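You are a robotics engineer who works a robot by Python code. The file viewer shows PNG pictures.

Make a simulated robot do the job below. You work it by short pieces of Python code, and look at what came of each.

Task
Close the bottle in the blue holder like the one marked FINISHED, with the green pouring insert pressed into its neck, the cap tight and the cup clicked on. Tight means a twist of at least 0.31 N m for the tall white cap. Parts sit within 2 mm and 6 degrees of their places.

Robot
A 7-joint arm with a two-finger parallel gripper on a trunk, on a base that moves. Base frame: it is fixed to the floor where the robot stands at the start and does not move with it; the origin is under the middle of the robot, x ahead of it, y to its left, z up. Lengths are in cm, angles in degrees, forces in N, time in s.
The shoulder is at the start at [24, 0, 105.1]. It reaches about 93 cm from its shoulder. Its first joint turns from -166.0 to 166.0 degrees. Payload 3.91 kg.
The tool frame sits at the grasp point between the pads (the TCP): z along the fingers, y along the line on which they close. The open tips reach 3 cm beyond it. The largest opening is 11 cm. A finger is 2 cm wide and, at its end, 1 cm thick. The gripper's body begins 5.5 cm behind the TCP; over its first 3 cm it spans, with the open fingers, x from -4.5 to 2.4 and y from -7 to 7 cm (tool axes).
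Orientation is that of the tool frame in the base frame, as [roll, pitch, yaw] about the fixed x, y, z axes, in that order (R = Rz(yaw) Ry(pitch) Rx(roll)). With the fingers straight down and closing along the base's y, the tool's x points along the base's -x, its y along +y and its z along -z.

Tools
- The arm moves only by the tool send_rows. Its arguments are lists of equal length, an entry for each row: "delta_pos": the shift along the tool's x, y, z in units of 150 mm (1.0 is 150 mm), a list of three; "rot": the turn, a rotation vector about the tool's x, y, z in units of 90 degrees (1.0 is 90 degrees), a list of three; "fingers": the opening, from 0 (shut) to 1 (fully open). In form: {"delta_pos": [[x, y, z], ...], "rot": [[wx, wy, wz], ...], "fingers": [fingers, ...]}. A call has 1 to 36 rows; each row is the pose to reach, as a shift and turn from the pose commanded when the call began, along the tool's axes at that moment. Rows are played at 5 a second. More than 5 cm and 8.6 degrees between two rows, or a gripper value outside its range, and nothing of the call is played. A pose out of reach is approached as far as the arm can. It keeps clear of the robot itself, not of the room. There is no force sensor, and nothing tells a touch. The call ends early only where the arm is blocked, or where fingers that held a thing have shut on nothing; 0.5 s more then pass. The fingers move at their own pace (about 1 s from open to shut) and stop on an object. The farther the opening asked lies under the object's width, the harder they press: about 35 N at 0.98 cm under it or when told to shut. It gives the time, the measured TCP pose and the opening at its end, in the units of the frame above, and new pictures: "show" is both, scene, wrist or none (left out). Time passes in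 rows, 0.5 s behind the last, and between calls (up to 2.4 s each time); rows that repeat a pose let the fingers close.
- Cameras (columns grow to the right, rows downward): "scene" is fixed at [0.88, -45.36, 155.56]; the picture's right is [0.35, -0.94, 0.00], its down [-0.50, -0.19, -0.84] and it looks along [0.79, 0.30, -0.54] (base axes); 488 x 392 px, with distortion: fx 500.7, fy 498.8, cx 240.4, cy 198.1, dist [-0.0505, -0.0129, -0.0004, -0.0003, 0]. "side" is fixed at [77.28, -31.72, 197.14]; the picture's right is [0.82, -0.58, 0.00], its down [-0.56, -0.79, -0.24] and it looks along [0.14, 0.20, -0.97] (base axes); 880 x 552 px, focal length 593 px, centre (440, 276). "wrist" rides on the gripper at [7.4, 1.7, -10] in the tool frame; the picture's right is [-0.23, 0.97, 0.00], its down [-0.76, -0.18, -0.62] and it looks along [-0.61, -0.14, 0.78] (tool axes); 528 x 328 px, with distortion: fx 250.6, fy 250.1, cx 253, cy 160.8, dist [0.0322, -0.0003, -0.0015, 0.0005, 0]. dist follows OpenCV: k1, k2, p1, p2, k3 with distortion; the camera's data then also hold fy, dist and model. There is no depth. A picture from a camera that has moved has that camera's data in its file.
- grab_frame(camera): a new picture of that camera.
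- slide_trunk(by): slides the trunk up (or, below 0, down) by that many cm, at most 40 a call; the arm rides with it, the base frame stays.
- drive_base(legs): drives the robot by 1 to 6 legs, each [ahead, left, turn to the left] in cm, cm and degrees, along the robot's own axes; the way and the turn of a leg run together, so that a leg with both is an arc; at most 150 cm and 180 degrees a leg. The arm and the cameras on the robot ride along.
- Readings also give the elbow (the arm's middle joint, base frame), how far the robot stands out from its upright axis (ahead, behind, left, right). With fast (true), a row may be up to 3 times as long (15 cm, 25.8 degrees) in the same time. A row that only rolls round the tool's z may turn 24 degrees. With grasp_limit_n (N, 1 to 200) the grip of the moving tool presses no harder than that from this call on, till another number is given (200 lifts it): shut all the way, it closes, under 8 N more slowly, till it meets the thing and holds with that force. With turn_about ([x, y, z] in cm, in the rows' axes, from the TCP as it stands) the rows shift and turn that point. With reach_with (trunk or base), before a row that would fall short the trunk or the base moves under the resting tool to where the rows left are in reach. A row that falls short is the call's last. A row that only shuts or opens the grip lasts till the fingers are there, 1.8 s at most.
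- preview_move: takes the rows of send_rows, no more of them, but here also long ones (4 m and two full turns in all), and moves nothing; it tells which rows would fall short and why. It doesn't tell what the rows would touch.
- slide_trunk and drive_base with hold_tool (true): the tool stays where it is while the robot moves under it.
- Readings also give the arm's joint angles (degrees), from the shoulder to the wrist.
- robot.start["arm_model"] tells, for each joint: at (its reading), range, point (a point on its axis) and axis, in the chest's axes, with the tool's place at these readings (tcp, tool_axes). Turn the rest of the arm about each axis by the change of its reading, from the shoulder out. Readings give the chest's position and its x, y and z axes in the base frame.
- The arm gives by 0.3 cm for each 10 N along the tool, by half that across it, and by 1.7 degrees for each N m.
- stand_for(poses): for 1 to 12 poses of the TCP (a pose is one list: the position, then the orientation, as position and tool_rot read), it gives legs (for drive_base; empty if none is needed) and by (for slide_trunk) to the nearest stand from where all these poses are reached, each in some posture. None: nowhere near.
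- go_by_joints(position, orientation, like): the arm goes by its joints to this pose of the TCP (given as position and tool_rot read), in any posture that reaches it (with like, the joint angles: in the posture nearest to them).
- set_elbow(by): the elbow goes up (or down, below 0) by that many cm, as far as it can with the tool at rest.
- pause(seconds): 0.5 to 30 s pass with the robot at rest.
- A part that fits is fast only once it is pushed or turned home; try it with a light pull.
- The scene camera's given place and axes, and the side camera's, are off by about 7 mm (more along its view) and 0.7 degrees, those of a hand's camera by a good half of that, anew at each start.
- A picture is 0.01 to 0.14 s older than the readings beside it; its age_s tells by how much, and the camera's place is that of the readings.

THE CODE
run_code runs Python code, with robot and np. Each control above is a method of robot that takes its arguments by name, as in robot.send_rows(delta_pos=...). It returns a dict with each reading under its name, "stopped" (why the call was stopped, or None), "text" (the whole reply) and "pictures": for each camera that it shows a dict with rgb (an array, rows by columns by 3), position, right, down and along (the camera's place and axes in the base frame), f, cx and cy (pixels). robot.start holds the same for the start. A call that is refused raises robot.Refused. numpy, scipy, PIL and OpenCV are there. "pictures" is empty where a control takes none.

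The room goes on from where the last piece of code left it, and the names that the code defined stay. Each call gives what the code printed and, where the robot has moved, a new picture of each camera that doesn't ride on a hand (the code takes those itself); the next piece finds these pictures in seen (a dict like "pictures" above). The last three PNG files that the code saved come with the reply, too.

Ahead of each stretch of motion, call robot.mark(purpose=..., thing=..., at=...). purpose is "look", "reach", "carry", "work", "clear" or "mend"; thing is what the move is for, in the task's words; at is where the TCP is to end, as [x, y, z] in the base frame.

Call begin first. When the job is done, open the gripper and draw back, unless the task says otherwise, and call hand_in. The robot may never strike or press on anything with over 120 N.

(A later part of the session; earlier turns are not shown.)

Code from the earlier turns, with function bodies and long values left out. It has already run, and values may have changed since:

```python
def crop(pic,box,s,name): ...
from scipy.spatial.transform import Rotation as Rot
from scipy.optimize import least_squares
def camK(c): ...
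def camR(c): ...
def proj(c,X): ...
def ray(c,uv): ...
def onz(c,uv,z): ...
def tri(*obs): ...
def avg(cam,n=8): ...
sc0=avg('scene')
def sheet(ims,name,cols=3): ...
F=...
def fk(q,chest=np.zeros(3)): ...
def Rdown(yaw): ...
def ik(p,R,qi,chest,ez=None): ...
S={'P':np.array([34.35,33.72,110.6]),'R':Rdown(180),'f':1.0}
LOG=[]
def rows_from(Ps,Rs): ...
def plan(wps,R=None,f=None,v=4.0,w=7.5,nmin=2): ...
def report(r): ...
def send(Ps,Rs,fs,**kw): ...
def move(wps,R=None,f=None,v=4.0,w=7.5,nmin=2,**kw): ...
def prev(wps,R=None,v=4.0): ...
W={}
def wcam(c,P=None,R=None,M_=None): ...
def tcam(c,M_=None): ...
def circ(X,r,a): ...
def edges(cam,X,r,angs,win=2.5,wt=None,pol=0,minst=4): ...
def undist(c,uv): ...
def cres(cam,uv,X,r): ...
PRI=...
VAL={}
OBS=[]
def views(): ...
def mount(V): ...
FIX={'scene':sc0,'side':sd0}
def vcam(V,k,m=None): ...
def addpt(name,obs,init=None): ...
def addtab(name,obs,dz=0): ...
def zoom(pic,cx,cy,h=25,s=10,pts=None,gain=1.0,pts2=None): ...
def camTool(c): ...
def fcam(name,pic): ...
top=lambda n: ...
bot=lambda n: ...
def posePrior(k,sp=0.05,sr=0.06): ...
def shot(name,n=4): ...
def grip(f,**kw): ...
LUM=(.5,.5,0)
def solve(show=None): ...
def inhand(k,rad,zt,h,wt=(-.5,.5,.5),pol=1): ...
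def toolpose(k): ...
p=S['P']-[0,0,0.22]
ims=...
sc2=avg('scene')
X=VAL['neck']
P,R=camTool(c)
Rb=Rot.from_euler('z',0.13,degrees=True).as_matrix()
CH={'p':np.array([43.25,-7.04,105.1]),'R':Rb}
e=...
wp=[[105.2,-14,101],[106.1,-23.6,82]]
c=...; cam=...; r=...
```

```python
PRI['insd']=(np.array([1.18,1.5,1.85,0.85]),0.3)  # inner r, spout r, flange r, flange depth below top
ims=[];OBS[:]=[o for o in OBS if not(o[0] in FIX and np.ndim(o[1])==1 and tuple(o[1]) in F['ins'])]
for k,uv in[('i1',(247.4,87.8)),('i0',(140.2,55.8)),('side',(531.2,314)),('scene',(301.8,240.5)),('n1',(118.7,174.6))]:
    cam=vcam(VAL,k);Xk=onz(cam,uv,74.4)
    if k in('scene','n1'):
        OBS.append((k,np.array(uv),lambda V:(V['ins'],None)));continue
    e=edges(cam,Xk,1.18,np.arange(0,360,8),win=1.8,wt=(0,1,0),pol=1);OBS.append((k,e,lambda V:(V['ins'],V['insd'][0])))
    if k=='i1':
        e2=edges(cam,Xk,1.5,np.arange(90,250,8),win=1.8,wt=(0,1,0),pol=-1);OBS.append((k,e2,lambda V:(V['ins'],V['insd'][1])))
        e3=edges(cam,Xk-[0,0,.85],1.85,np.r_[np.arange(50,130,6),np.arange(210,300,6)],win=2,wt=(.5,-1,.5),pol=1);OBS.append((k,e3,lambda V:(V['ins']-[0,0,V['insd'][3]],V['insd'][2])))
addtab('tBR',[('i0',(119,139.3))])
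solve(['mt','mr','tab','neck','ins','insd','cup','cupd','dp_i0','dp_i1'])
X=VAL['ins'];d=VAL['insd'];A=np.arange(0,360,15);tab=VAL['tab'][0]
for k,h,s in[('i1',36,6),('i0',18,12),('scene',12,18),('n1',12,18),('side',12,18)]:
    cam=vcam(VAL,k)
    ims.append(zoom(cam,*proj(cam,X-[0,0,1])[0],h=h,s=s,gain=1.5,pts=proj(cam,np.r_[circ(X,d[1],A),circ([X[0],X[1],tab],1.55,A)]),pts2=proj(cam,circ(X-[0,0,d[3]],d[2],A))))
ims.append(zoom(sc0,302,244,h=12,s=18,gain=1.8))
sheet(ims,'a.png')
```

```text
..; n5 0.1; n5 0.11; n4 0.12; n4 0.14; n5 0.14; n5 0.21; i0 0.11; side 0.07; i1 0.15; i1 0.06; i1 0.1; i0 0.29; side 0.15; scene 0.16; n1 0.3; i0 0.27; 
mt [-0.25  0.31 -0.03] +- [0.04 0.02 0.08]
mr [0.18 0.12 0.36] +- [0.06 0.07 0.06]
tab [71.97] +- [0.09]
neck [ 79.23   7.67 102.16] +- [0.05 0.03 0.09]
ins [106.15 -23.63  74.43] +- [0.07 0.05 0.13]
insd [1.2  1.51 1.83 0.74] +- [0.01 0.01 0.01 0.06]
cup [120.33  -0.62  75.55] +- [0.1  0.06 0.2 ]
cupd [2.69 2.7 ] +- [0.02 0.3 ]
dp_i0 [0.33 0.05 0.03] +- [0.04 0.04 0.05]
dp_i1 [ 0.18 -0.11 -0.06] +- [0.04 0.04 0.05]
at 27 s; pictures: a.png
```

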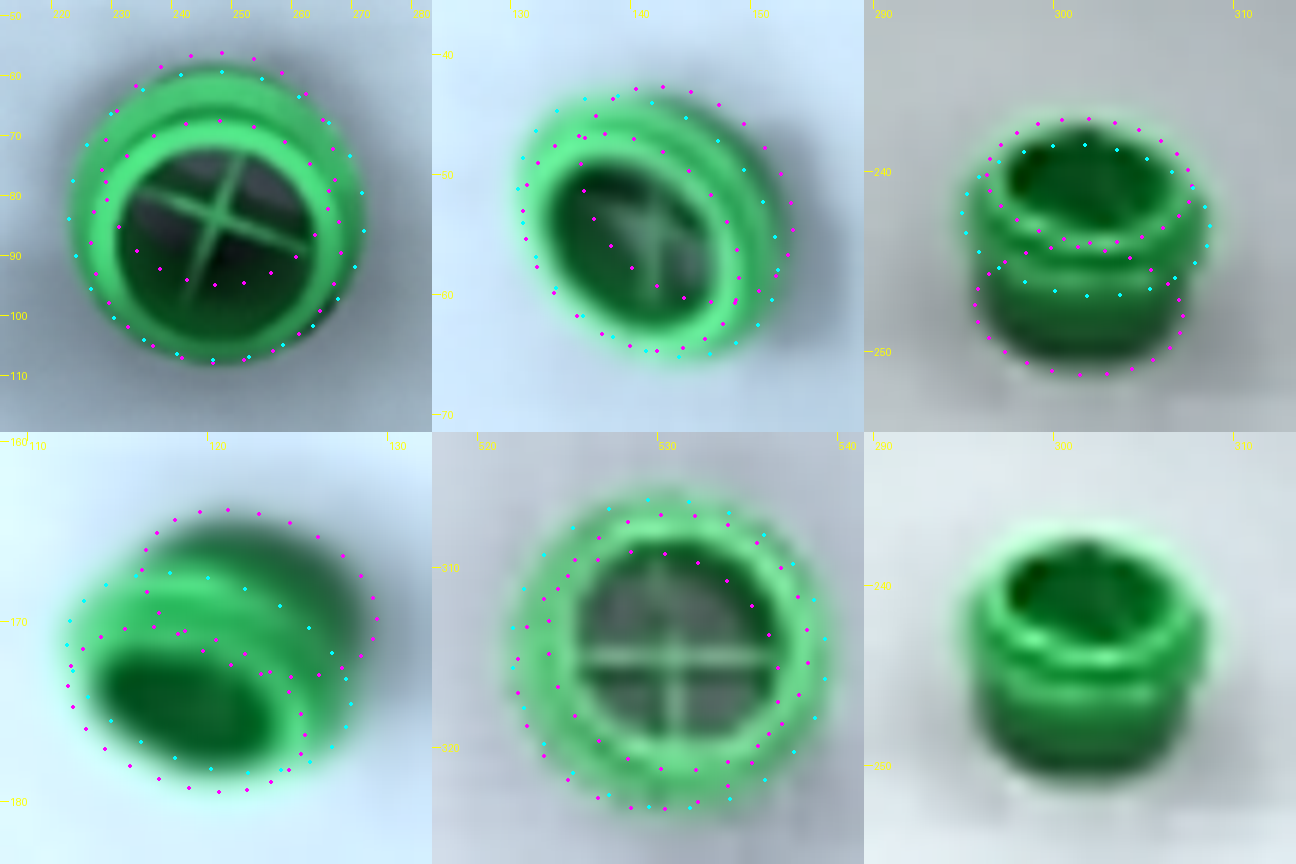

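```python
X=VAL['ins'];g=np.array([X[0],X[1],X[2]-0.74+3.07])
robot.mark(purpose='reach',thing='green pouring insert',at=g.tolist())
r=move([g-[0.16,-0.1,-0.03]],f=0.42,v=2)
c=shot('i2');tc=tcam(c)
def fitins(k,guess,show=True):
    tc=tcam(W[k]);d=VAL['insd'];p=np.array(guess,float)
    for win in(4,1.8):
        e=edges(tc,p,d[0],np.arange(0,360,6),win=win,wt=(0,1,0),pol=1)
        s=least_squares(lambda p:cres(tc,e,p,d[0]),p,loss='soft_l1',f_scale=.2);p=s.x
    print(k,'insert top in tool',p,s.fun.std().round(2),len(e));return p,e
p,e=fitins('i2',[0,0,2.33])
sheet([zoom(c,245,120,h=55,s=7,gain=1.8,pts2=e,pts=proj(tc,circ(p+[0,0,.74],1.83,np.arange(0,360,15)))),zoom(c,245,120,h=55,s=7,gain=1.8)],'a.png',2)
```

```text
t 27.7 stopped None | cmd [105.99 -23.53  76.79] pos [106.21, -23.53, 76.77] rot [180.0, -0.3, -179.8] w 4.69 
   q [62.5, 84.4, -95.7, 89.5, -95.4, 84.6, -152.5] elbow [73.05, -37.5, 101.39] chest [43.2, -7.06, 105.17]
i2 dev [[0.3, -0.13, 0.06], [0.22, -0.0, -0.02], [0.15, -0.05, 0.02]] -> [ 0.22 -0.06  0.02] [-0.    0.24  0.2 ] true [106.21 -23.59  76.81]
i2 insert top in tool [ 0.18 -0.    2.31] 0.12 60
at 28 s; pictures: scene, side, a.png
```

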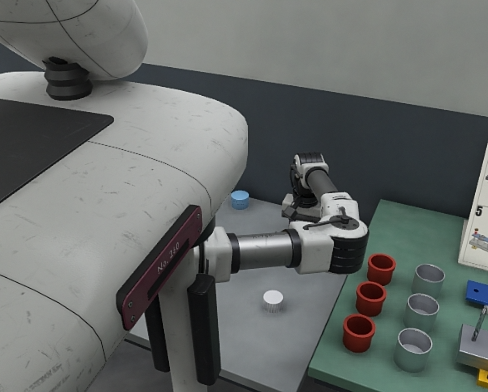

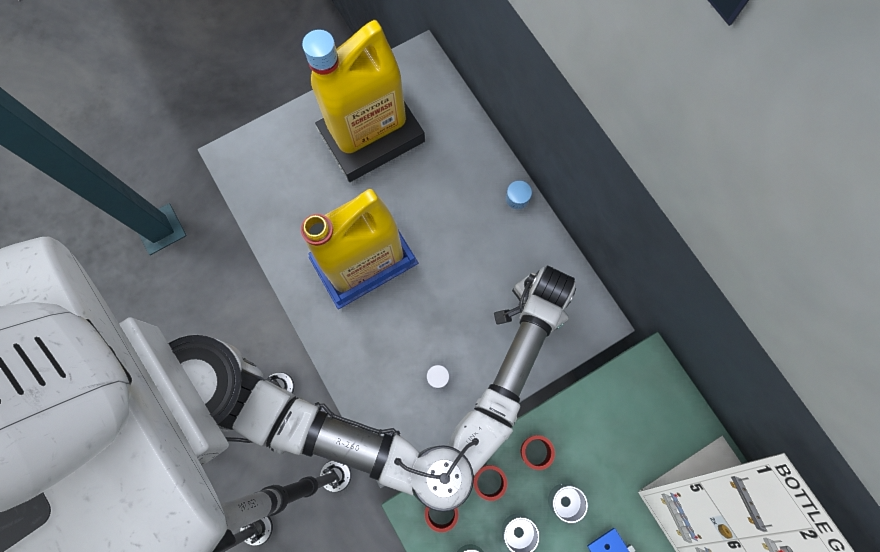

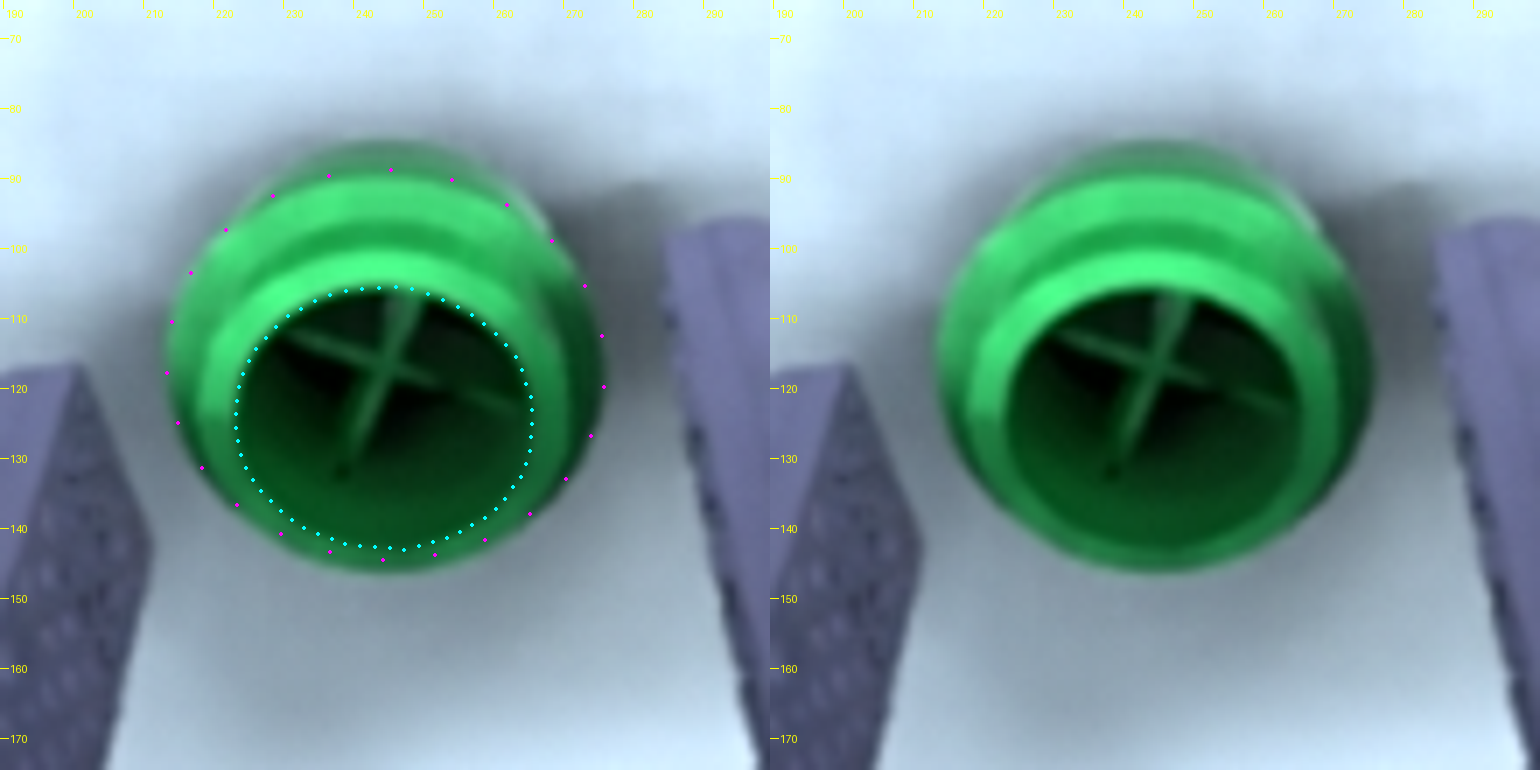

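```python
OBS.append(('i2',e,lambda V:(V['ins'],V['insd'][0])))
e2=edges(tc,p+[0,0,.5],1.51,np.arange(-25,55,5),win=1.8,wt=(0,1,0),pol=1);e1=edges(tc,p,1.51,np.arange(-25,55,5),win=1.8,wt=(0,1,0),pol=-1)
s=least_squares(lambda x:np.r_[cres(tc,e1,p,x[0]),cres(tc,e2,p+[0,0,x[1]],x[0])],[1.5,.5]);print('spout r,h',s.x)
g=S['P']+[-0.13,0,0.24]
r=send([g,g],[S['R']]*2,[0.42,0],grasp_limit_n=6)
c=shot('i3');p,e=fitins('i3',[0.05,0,2.55])
sheet([zoom(c,245,120,h=55,s=7,gain=1.8,pts2=e,pts=proj(tc,circ(p+[0,0,.68],1.83,np.arange(0,360,15)))),zoom(c,245,120,h=55,s=7,gain=1.8)],'a.png',2)
```

```text
spout r,h [1.51 0.56]
t 30.3 stopped None | cmd [105.86 -23.53  77.03] pos [106.17, -23.57, 76.82] rot [180.0, -0.3, -179.8] w 2.95 
   q [62.5, 84.6, -95.5, 89.6, -95.2, 84.7, -152.5] elbow [73.0, -37.47, 101.15] chest [43.2, -7.06, 105.17]
i3 dev [[0.46, -0.05, 0.02], [0.31, -0.04, -0.21], [0.32, 0.0, 0.06]] -> [ 0.36 -0.03 -0.05] [0.05 0.24 0.2 ] true [106.22 -23.56  76.99]
i3 insert top in tool [0.73 0.24 1.24] 0.69 51
at 30 s; pictures: scene, side, a.png
```

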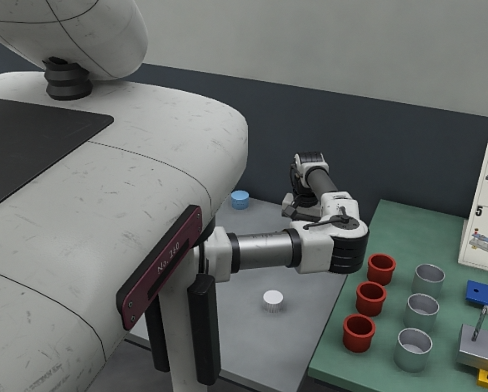

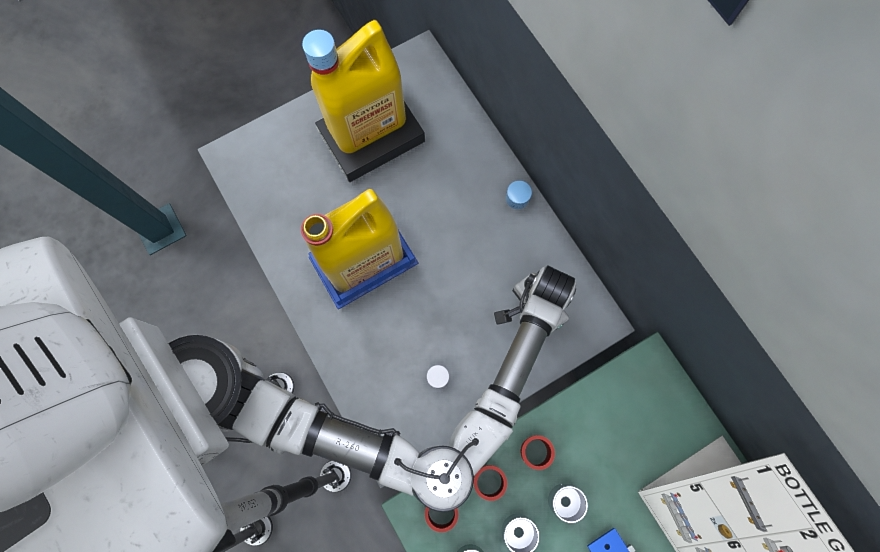

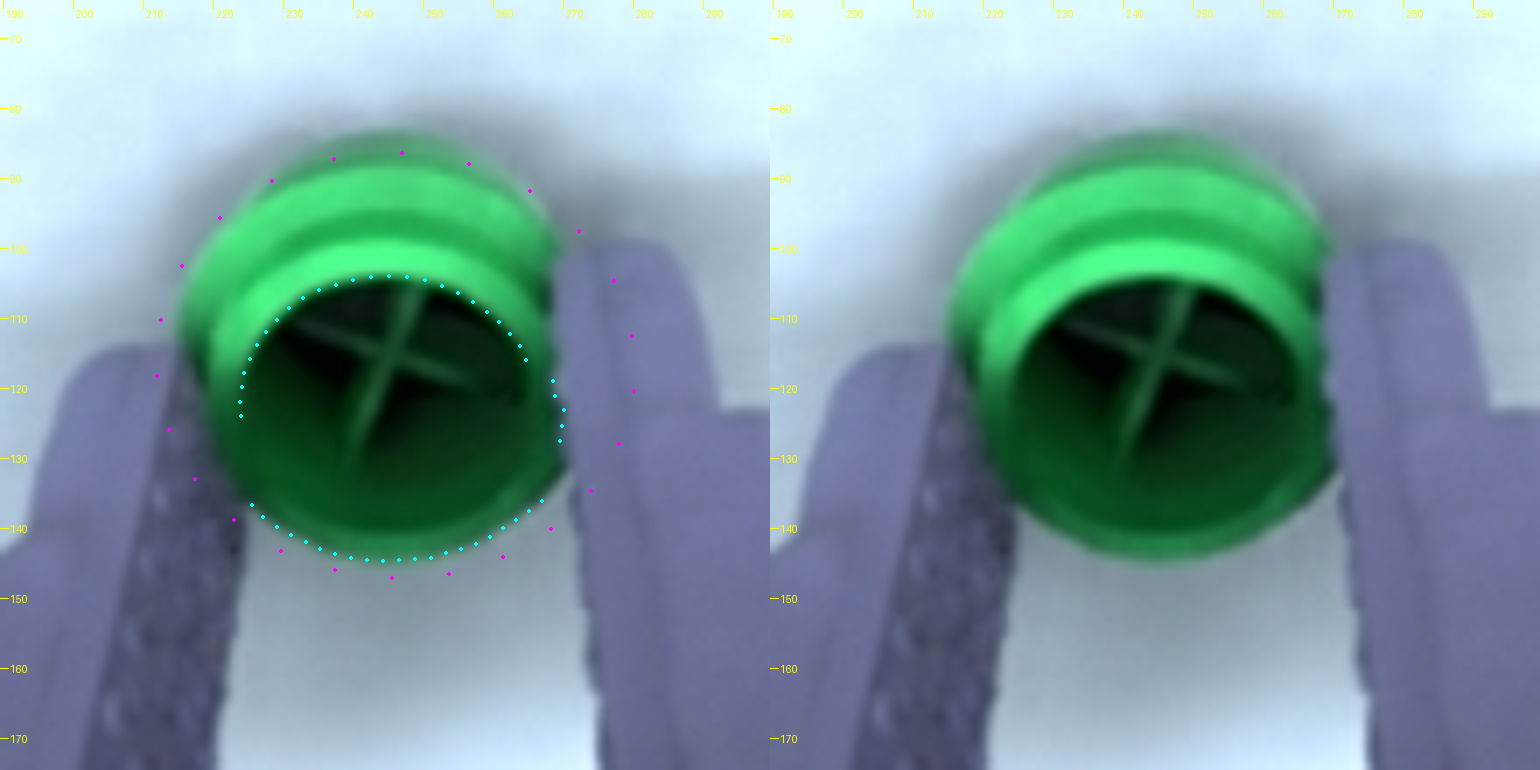

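```python
def fitins(k,guess):
    tc=tcam(W[k]);d=VAL['insd'];p=np.array(guess,float)
    for win in(2,1.5):
        e=edges(tc,p,d[0],np.r_[np.arange(-60,95,5),np.arange(150,220,5)],win=win,wt=(0,1,0),pol=1)
        e2=edges(tc,p,d[1],np.arange(150,235,5),win=win,wt=(.5,0,.5),pol=1) if k in('i3',) else edges(tc,p,d[1],np.arange(150,235,5),win=win,wt=(1,0,0),pol=1)
        s=least_squares(lambda p:np.r_[cres(tc,e,p,d[0]),cres(tc,e2,p,d[1])],p,loss='soft_l1',f_scale=.2);p=s.x
    print(k,'insert top in tool',p,s.fun.std().round(2),len(e),len(e2));return p,np.r_[e,e2]
p,e=fitins('i3',[0.18,0.03,2.5])
wp=[[105.5,-23.3,83],[97,-16,102],[83,1,110.5],[79.2,7.65,108.2]]
if 'every row' in prev(wp):
    robot.mark(purpose='carry',thing='green pouring insert',at=[79.4,7.67,105.4])
    r=move(wp,grasp_limit_n=8)
    c=shot('i4');cam=vcam(VAL,'i4');p,e=fitins('i4',p);X=VAL['neck']
    sheet([zoom(c,245,110,h=55,s=7,gain=1.3,pts2=e,pts=proj(cam,circ(X,1.62,np.arange(0,360,15)))),zoom(c,245,110,h=55,s=7,gain=1.3)],'a.png',2)
```

```text
i3 insert top in tool [0.11 0.01 2.64] 0.22 45 17
18 every row is in reach
t 34.4 stopped None | cmd [ 79.2    7.65 108.2 ] pos [79.66, 7.83, 108.11] rot [-179.9, -0.3, -179.8] w 2.95 
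   q [43.9, 112.3, -57.7, 127.2, -52.1, 99.4, -87.0] elbow [78.96, -27.6, 120.65] chest [43.28, -7.09, 105.01]
i4 dev [[0.44, 0.2, -0.12], [0.46, 0.18, -0.09], [0.35, 0.21, -0.16]] -> [ 0.42  0.2  -0.12] [-0.05  0.23  0.22] true [ 79.62   7.85 108.08]
i4 insert top in tool [ 0.07 -0.    2.71] 0.4 41 17
at 34 s; pictures: scene, side, a.png
```

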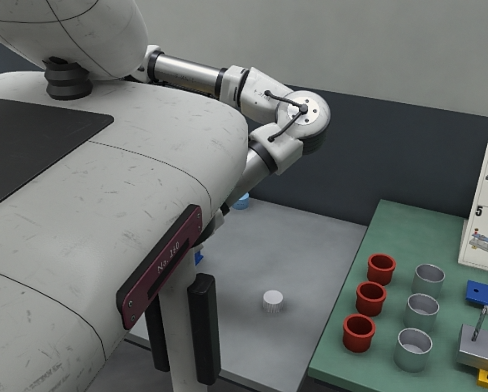

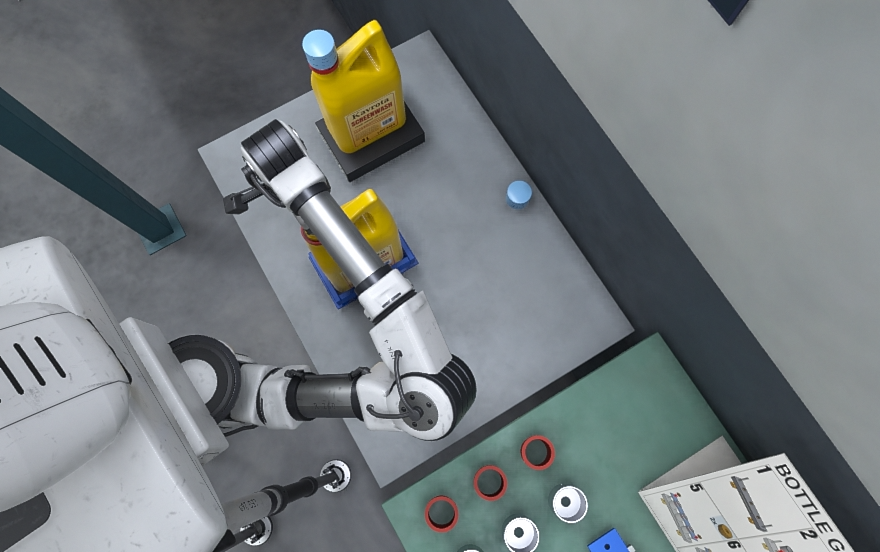

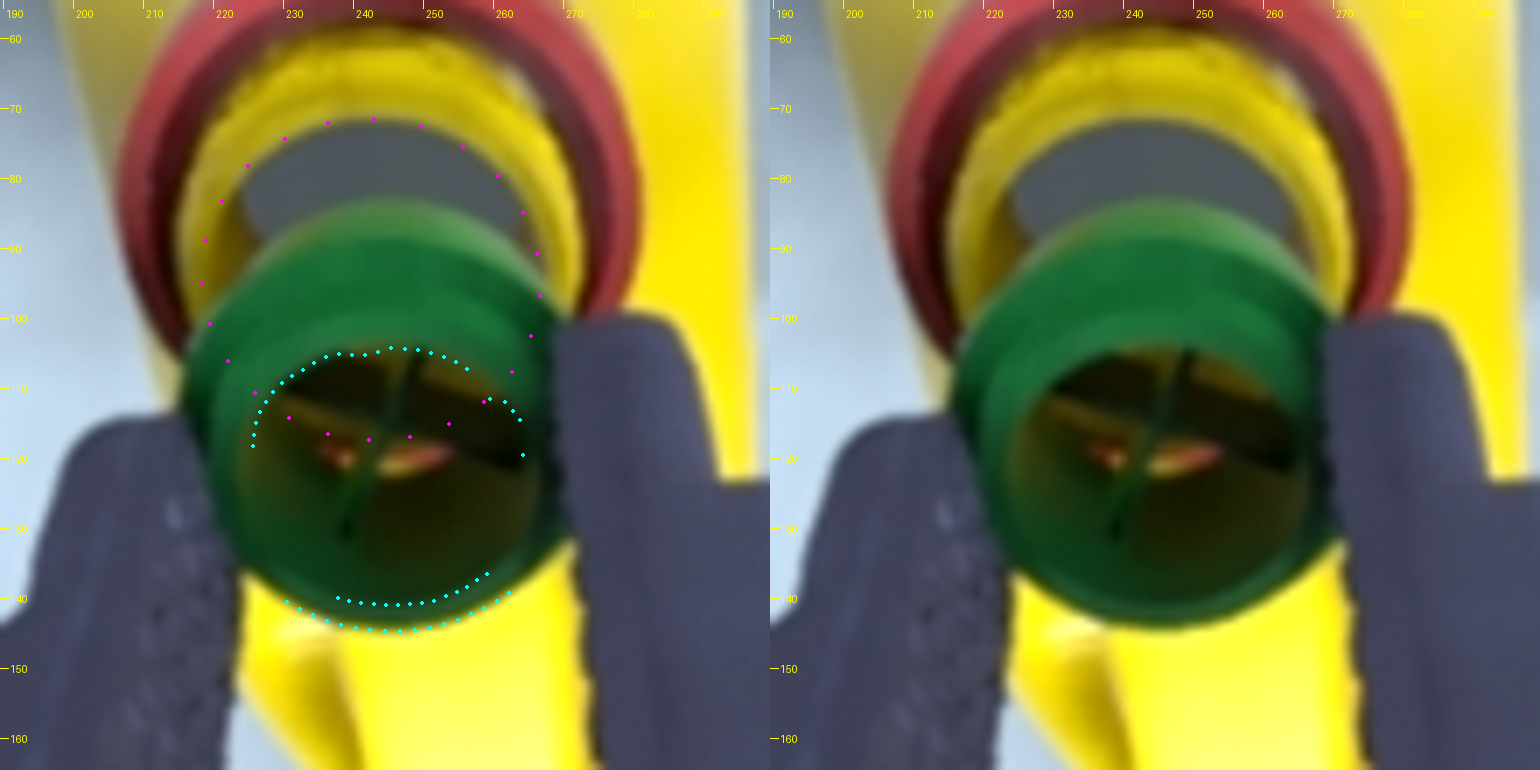

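```python
tc=tcam(W['i3']);p=np.array([0.17,0.02,2.52]);d=VAL['insd']
e=edges(tc,p,d[0],np.r_[np.arange(-50,85,5),np.arange(160,210,5)],win=1.5,wt=(0,1,0),pol=1)
PRI['idy']=(np.zeros(2),np.array([0.02,0.1]))
OBS.append(('i3',e,lambda V:(V['ins']+np.r_[V['idy'],0],V['insd'][0])))
cam=vcam(VAL,'i4');X=VAL['neck']
e=edges(cam,X,1.62,np.arange(100,265,5),win=2,wt=LUM,pol=1);OBS.append(('i4',e,lambda V:(V['neck'],V['neckd'][0])))
e=edges(cam,VAL['ring3'],2.68,np.arange(120,215,5),win=2,wt=(0,1,0),pol=1);OBS.append(('i4',e,lambda V:(V['ring3'],V['ringd'][0])))
e=edges(cam,VAL['ring3']+[0,0,.94],2.68,np.r_[np.arange(45,75,4),np.arange(-95,-65,4)],win=2,wt=(0,1,0),pol=1);OBS.append(('i4',e,lambda V:(V['ring3']+[0,0,V['ringd'][1]],V['ringd'][0])))
solve(['mt','mr','tab','neck','ins','insd','dp_i2','dp_i3','dp_i4','dr_i4'])
P,R=toolpose('i3');hI=R.T@(VAL['ins']+np.r_[VAL['idy'],0]-P);hB=R.T@(np.r_[VAL['ins'][:2]+VAL['idy'],VAL['tab']]-P);print('top, bottom in hand',hI,hB)
P,R=toolpose('i4');print('neck in tool',R.T@(VAL['neck']-P),'offset',VAL['neck']-(P+R@hB))
```

```text
..4; n5 0.22; i0 0.1; side 0.07; i1 0.11; i1 0.06; i1 0.1; i0 0.32; side 0.17; scene 0.17; n1 0.27; i0 0.3; i2 0.13; i3 0.1; i4 0.09; i4 0.11; i4 0.23; 
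mt [-0.26  0.31 -0.03] +- [0.04 0.02 0.08]
mr [0.19 0.08 0.35] +- [0.06 0.07 0.05]
tab [71.98] +- [0.09]
neck [ 79.23   7.68 102.15] +- [0.05 0.02 0.09]
ins [106.11 -23.61  74.41] +- [0.06 0.04 0.12]
insd [1.21 1.51 1.84 0.74] +- [0.01 0.01 0.01 0.06]
dp_i2 [ 0.26 -0.07  0.02] +- [0.03 0.03 0.04]
dp_i3 [ 0.38 -0.04 -0.03] +- [0.03 0.05 0.04]
dp_i4 [ 0.41  0.15 -0.09] +- [0.02 0.02 0.04]
dr_i4 [-0.05  0.23  0.22] +- [0.06 0.06 0.06]

top, bottom in hand [0.13 0.01 2.6 ] [0.12 0.01 5.03]
neck in tool [ 0.36 -0.11  5.96] offset [-0.25 -0.12 -0.93]
at 34 s; pictures: none, as the robot has not moved
```

```python
def neckview(k,inner=(100,265),ringb=(120,215),sides=True,win=2.5):
    # refine only this view's pose against the known neck and ring; returns the neck's top centre in the tool frame
    V=dict(VAL);X=VAL['neck']
    for wn in(win+1,1.8):
        cam=vcam(V,k);L=[]
        if inner: L.append((edges(cam,X,1.62,np.arange(*inner,5),win=wn,wt=LUM,pol=1),X,VAL['neckd'][0]))
        L.append((edges(cam,VAL['ring3'],2.68,np.arange(*ringb,4),win=wn,wt=(0,1,0),pol=1),VAL['ring3'],VAL['ringd'][0]))
        if sides is True: sides=np.r_[np.arange(55,85,3),np.arange(-110,-80,3)]
        if sides is not None: L.append((edges(cam,VAL['ring3']+[0,0,.94],2.68,sides,win=wn,wt=(0,1,0),pol=1),VAL['ring3']+[0,0,.94],VAL['ringd'][0]))
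        L=[l for l in L if len(l[0])]
        def f(x):
            V['dp_'+k]=x;cm=vcam(V,k)
            return np.concatenate([cres(cm,*l) for l in L]+[(x-PRI['dp_'+k][0])*[0.5,0.5,12]])
        s=least_squares(f,V['dp_'+k],loss='soft_l1',f_scale=.3);f(s.x)
    P=W[k]['cmdP']+s.x;R=Rot.from_rotvec(np.radians(V['dr_'+k])).as_matrix()@W[k]['cmdR']
    print(k,'seen dev',s.x,'tool',P,'neck in tool',R.T@(X-P),'rms',s.fun.std().round(2),[len(l[0]) for l in L])
    return P,R,np.concatenate([l[0] for l in L])
r=move([S['P']+[-0.26,-0.12,-0.62]],v=0.6)
c=shot('i5');P,R,e=neckview('i5',inner=(110,250))
print('offset',VAL['neck']-(P+R@hB))
sheet([zoom(c,245,100,h=55,s=7,gain=1.3,pts2=e),zoom(c,245,100,h=55,s=7,gain=1.3)],'a.png',2)
```

```text
t 35.2 stopped None | cmd [ 78.94   7.53 107.58] pos [79.25, 7.61, 107.58] rot [180.0, -0.3, -179.8] w 2.95 
   q [44.4, 112.0, -57.7, 128.3, -52.3, 99.0, -86.6] elbow [78.64, -27.78, 120.12] chest [43.3, -7.09, 105.0]
i5 dev [[0.36, 0.06, 0.06], [0.31, 0.08, 0.0], [0.32, 0.1, 0.01]] -> [0.33 0.08 0.03] [0.   0.18 0.17] true [ 79.27   7.61 107.61]
i5 seen dev [0.39 0.06 0.03] tool [ 79.33   7.59 107.61] neck in tool [0.09 0.1  5.46] rms 0.17 [27, 24, 16]
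offset [ 0.03  0.08 -0.43]
at 35 s; pictures: scene, side, a.png
```

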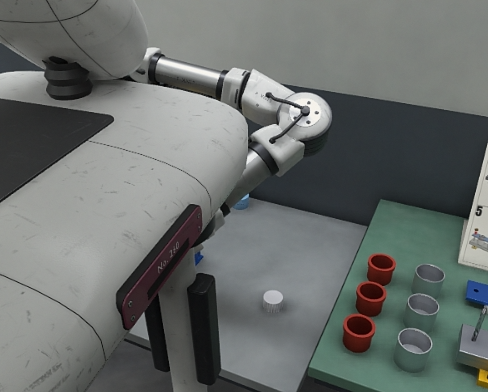

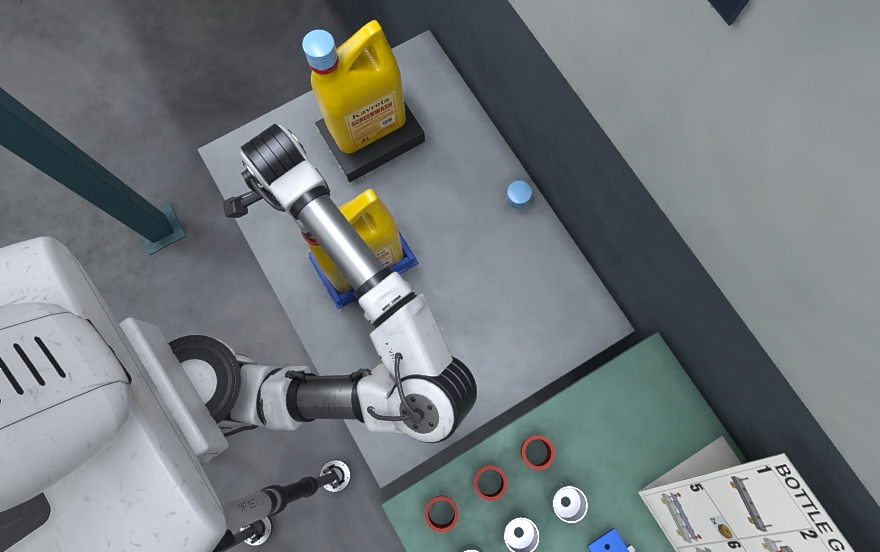

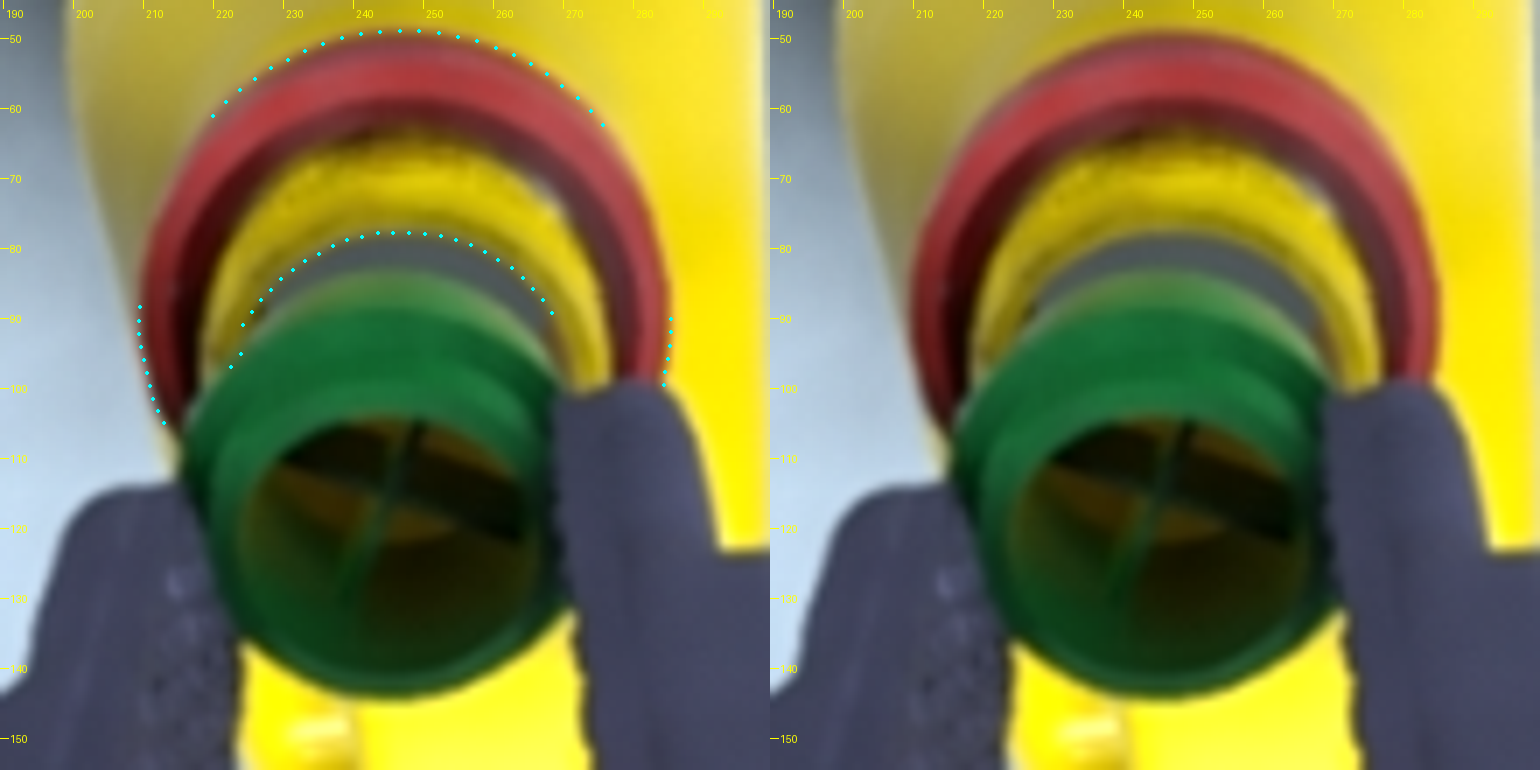

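```python
robot.mark(purpose='work',thing='green pouring insert',at=[79.35,7.67,105.35])
a=S['P']+[0.02,0.07,-0.3]
r=move([a,[a[0],a[1],105.25]],v=0.5)
c=shot('i6');P,R,e=neckview('i6',inner=None,sides=np.r_[np.arange(100,115,3),np.arange(-125,-110,3)])
fitins('i6',hI);tc=tcam(c)
sheet([zoom(c,245,105,h=55,s=7,gain=1.3,pts2=e,pts=proj(tc,circ(R.T@(VAL['neck']-P),1.84,np.arange(-90,100,15)))),zoom(c,245,105,h=55,s=7,gain=1.6)],'a.png',2)
```

```text
t 36.9 stopped None | cmd [ 78.96   7.6  105.25] pos [79.2, 7.67, 105.37] rot [180.0, -0.2, -179.8] w 2.95 
   q [44.3, 110.7, -60.1, 130.6, -54.6, 97.1, -85.8] elbow [79.18, -27.9, 119.45] chest [43.29, -7.08, 105.0]
i6 dev [[0.32, 0.11, 0.35], [0.24, 0.07, 0.12], [0.28, 0.13, 0.2]] -> [0.28 0.1  0.23] [0.01 0.11 0.16] true [ 79.24   7.7  105.48]
i6 seen dev [0.33 0.07 0.22] tool [ 79.29   7.67 105.47] neck in tool [0.06 0.01 3.32] rms 0.2 [24, 10]
i6 insert top in tool [ 0.02 -0.02  2.58] 0.46 37 17
at 37 s; pictures: scene, side, a.png
```

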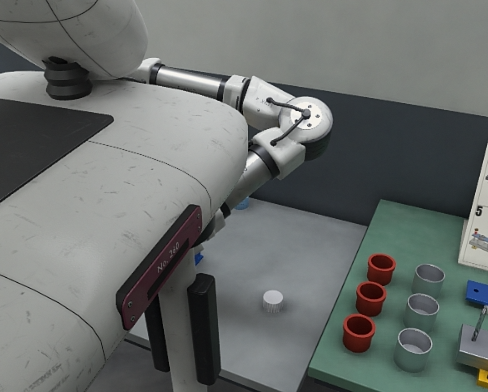

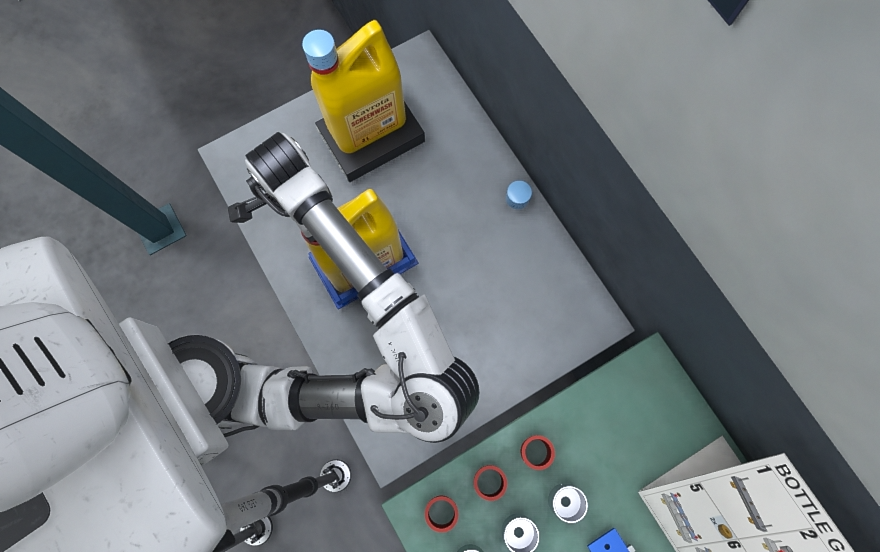

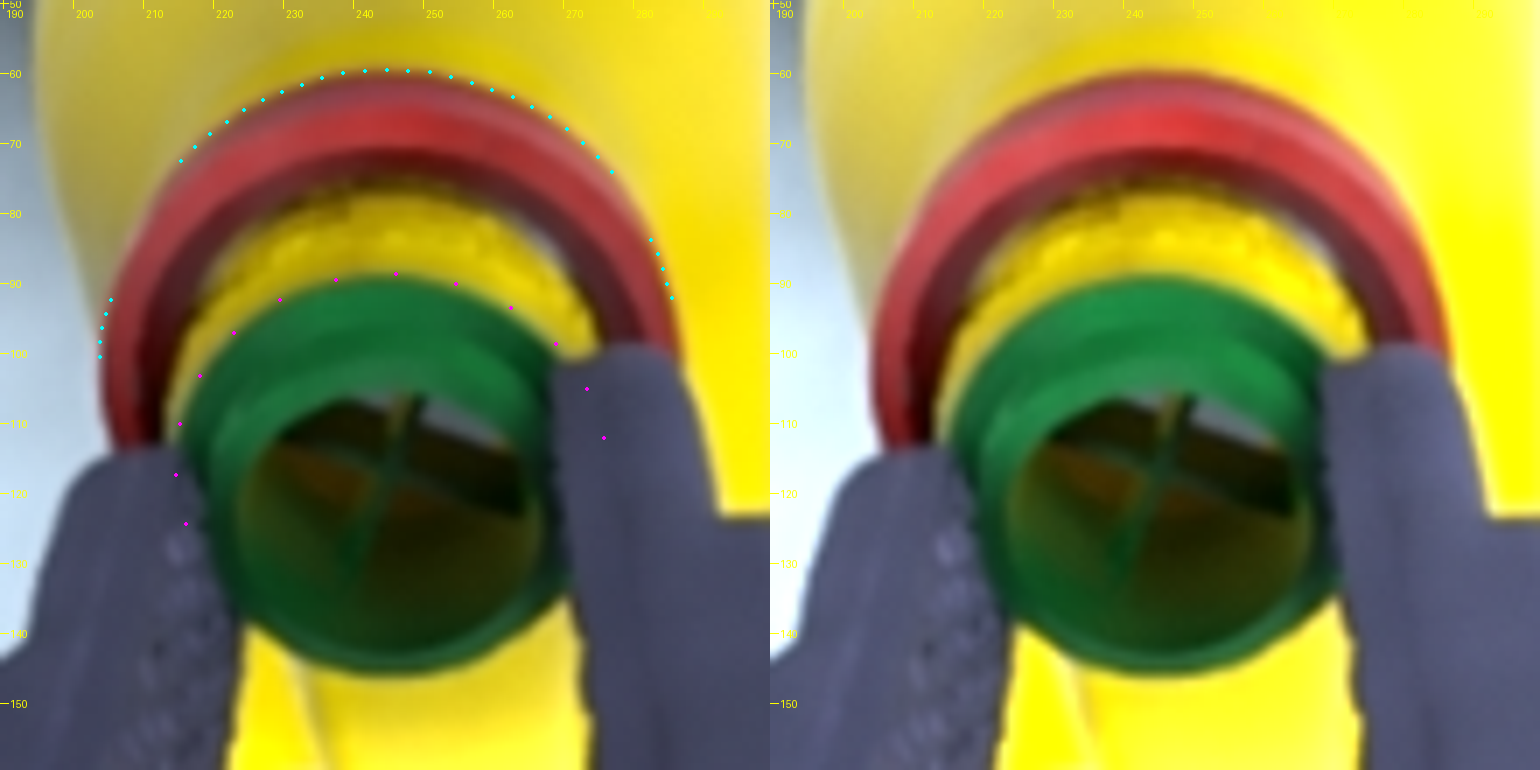

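```python
a=S['P'].copy()
r=move([[a[0],a[1],104.1]],v=0.35)
c=shot('i7');P,R,e=neckview('i7',inner=None,sides=np.r_[np.arange(100,115,3),np.arange(-125,-110,3)])
fitins('i7',hI);tc=tcam(c)
sheet([zoom(W['i6'],245,105,h=55,s=7,gain=1.6),zoom(c,245,105,h=55,s=7,gain=1.6)],'a.png',2)
```

```text
t 38.2 stopped None | cmd [ 78.96   7.6  104.1 ] pos [79.19, 7.66, 105.36] rot [179.8, -0.1, -179.9] w 2.99 
   q [44.2, 110.5, -60.3, 130.6, -55.0, 96.9, -85.9] elbow [79.25, -27.86, 119.32] chest [43.05, -7.22, 105.15]
i7 dev [[0.4, 0.09, 1.47], [0.23, 0.06, 1.26], [0.41, 0.23, 1.23]] -> [0.35 0.12 1.32] [0.17 0.01 0.12] true [ 79.31   7.72 105.42]
i7 seen dev [0.33 0.06 1.33] tool [ 79.29   7.66 105.43] neck in tool [0.07 0.01 3.27] rms 0.19 [24, 10]
i7 insert top in tool [ 0.01 -0.03  2.59] 0.42 37 17
at 38 s; pictures: scene, side, a.png
```

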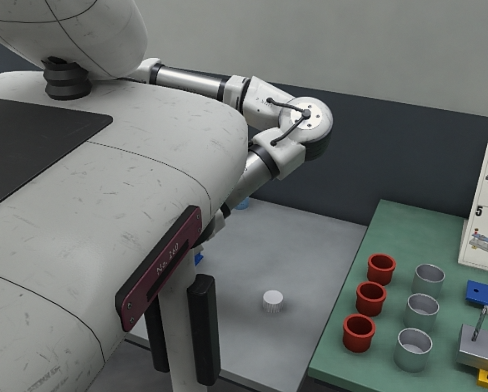

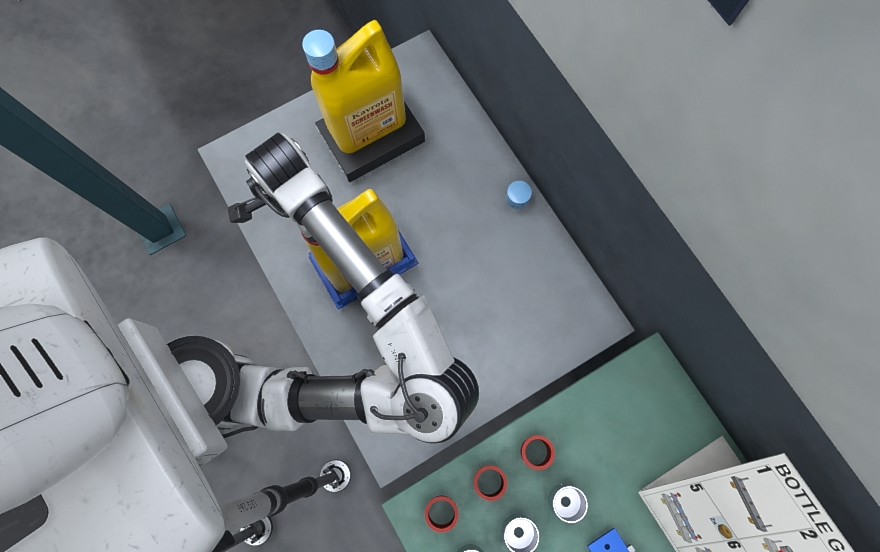

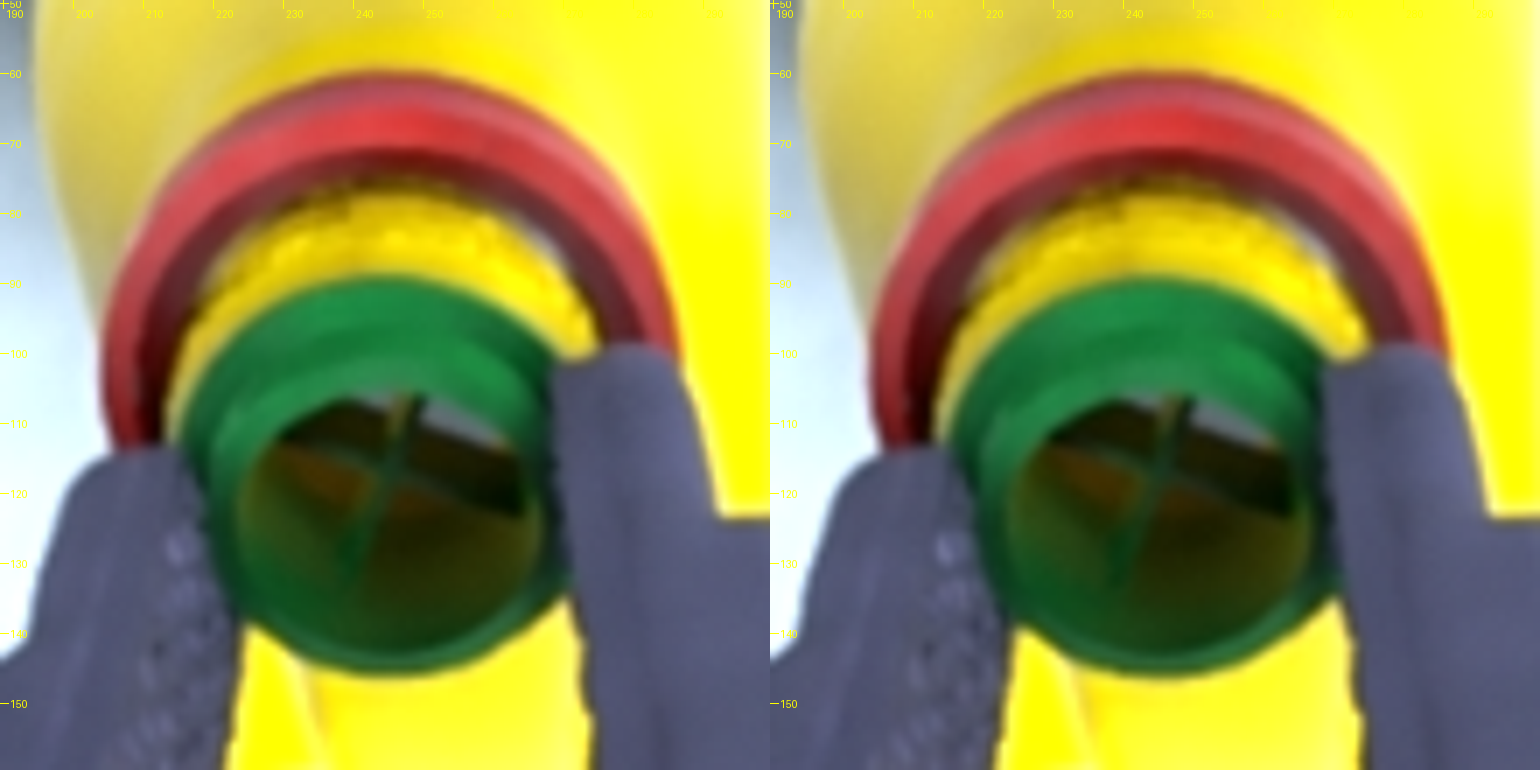

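```python
r=move([[a[0],a[1],105.85]],v=0.6,grasp_limit_n=5)
c=shot('i8');P,R,e=neckview('i8',inner=None,sides=np.r_[np.arange(100,115,3),np.arange(-125,-110,3)])
fitins('i8',hI)
sheet([zoom(W['i7'],245,105,h=55,s=7,gain=1.6),zoom(c,245,105,h=55,s=7,gain=1.6)],'a.png',2)
```

```text
t 39.2 stopped None | cmd [ 78.96   7.6  105.85] pos [79.2, 7.64, 105.37] rot [179.9, -0.3, -179.8] w 2.99 
   q [44.3, 110.5, -59.8, 130.6, -54.5, 97.3, -85.8] elbow [79.44, -27.71, 119.31] chest [43.3, -7.12, 104.92]
i8 dev [[0.38, 0.0, -0.18], [0.24, 0.04, -0.48], [0.22, 0.1, -0.29]] -> [ 0.28  0.05 -0.31] [0.03 0.2  0.21] true [ 79.24   7.65 105.54]
i8 seen dev [ 0.32  0.08 -0.33] tool [ 79.28   7.68 105.52] neck in tool [0.04 0.   3.37] rms 0.21 [24, 10]
i8 insert top in tool [ 0.02 -0.03  2.58] 0.44 38 17
at 39 s; pictures: scene, side, a.png
```

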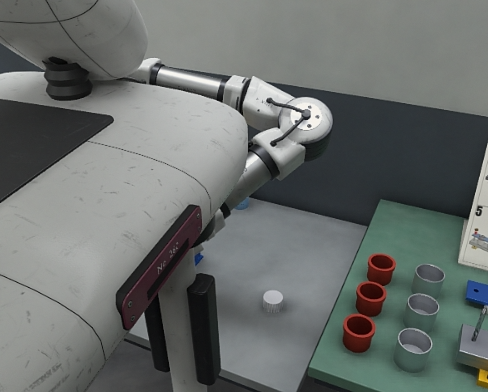

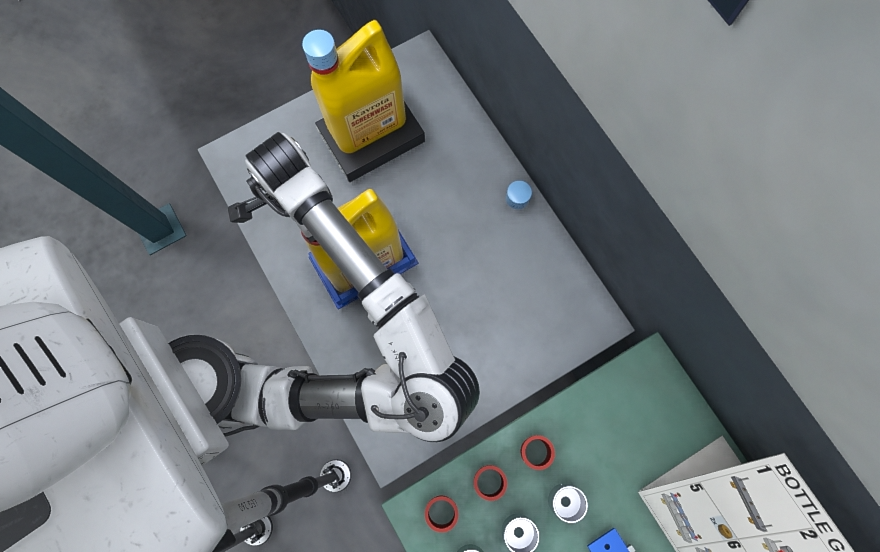

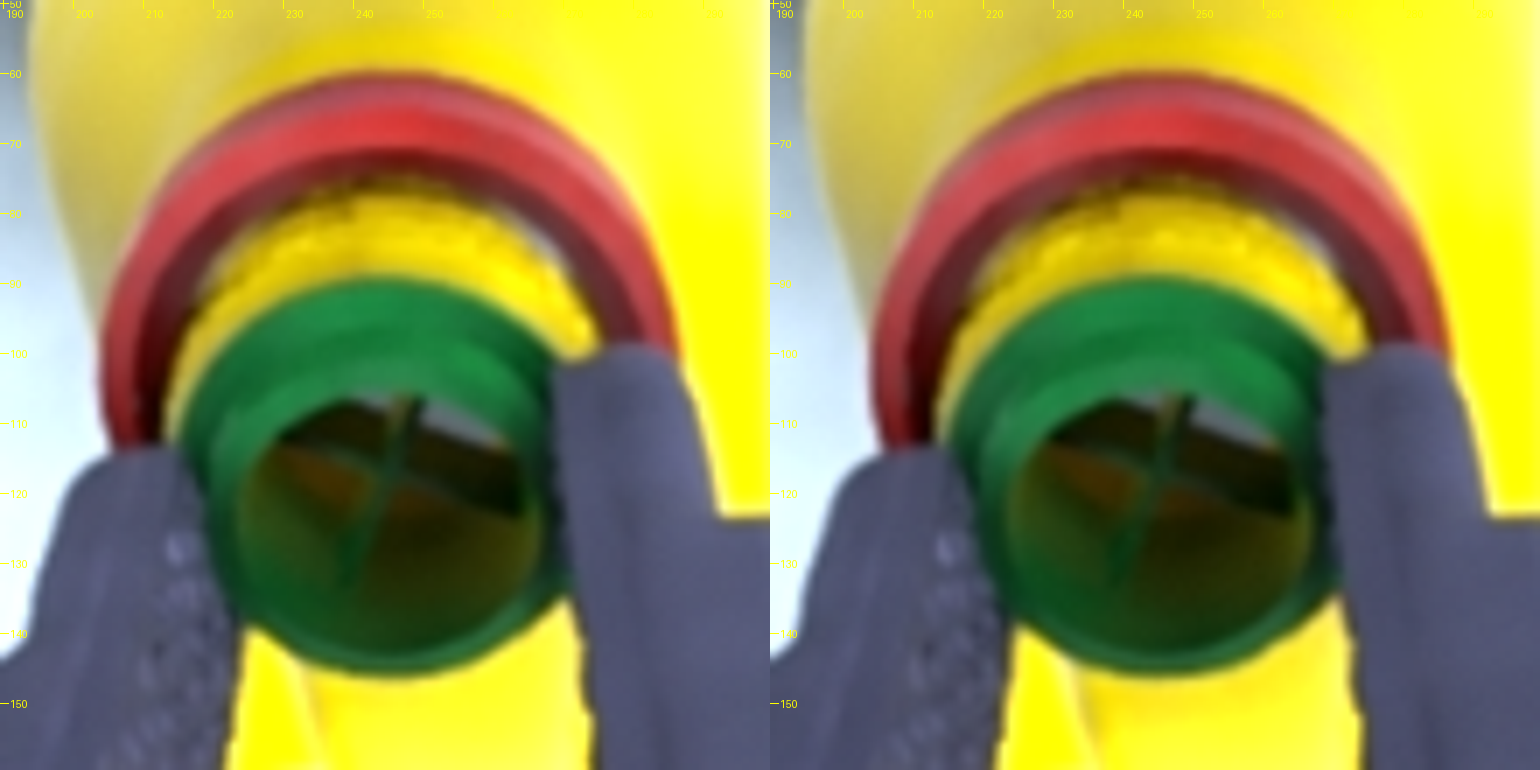

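```python
CH['p']=np.array([43.28,-7.08,105.05])
cp=VAL['cap']
wp=[[79.1,6.3,108],[80,-3,107.5],[82,-17,96],[cp[0]-0.2,cp[1],82]]
if 'every row' in prev(wp,R=Rdown(215)):
    robot.mark(purpose='clear',thing='green pouring insert',at=[79.3,7.67,105.9])
    r=grip(0.62)
    robot.mark(purpose='reach',thing='tall white cap',at=[cp[0],cp[1],75.8])
    r=move(wp,R=Rdown(215))
    c=shot('c1');cam=vcam(VAL,'c1');crop(c,(0,0,528,328),2,'a.png');A=np.arange(0,360,15)
    sd3=avg('side');cs=fcam('side',sd3);X=VAL['neck']
    sheet([zoom(c,*proj(cam,cp-[0,0,1])[0],h=48,s=7,pts=proj(cam,circ(cp,2.29,A))),zoom(cs,316,228,h=21,s=16,pts=proj(cs,circ(X+[0,0,.7],1.2,A)),pts2=proj(cs,circ(X,1.84,np.arange(190,350,15))))],'b.png',2)
```

```text
14 would fall short: row 13, 14 (row 13: joint 7 at its end (1 is at the shoulder); short by 0.3 cm and 1.0 degrees; another posture of the arm reaches the last pose; with reach_with the robot looks for a place from which the rows are in reach)
at 39 s; pictures: scene, side
```

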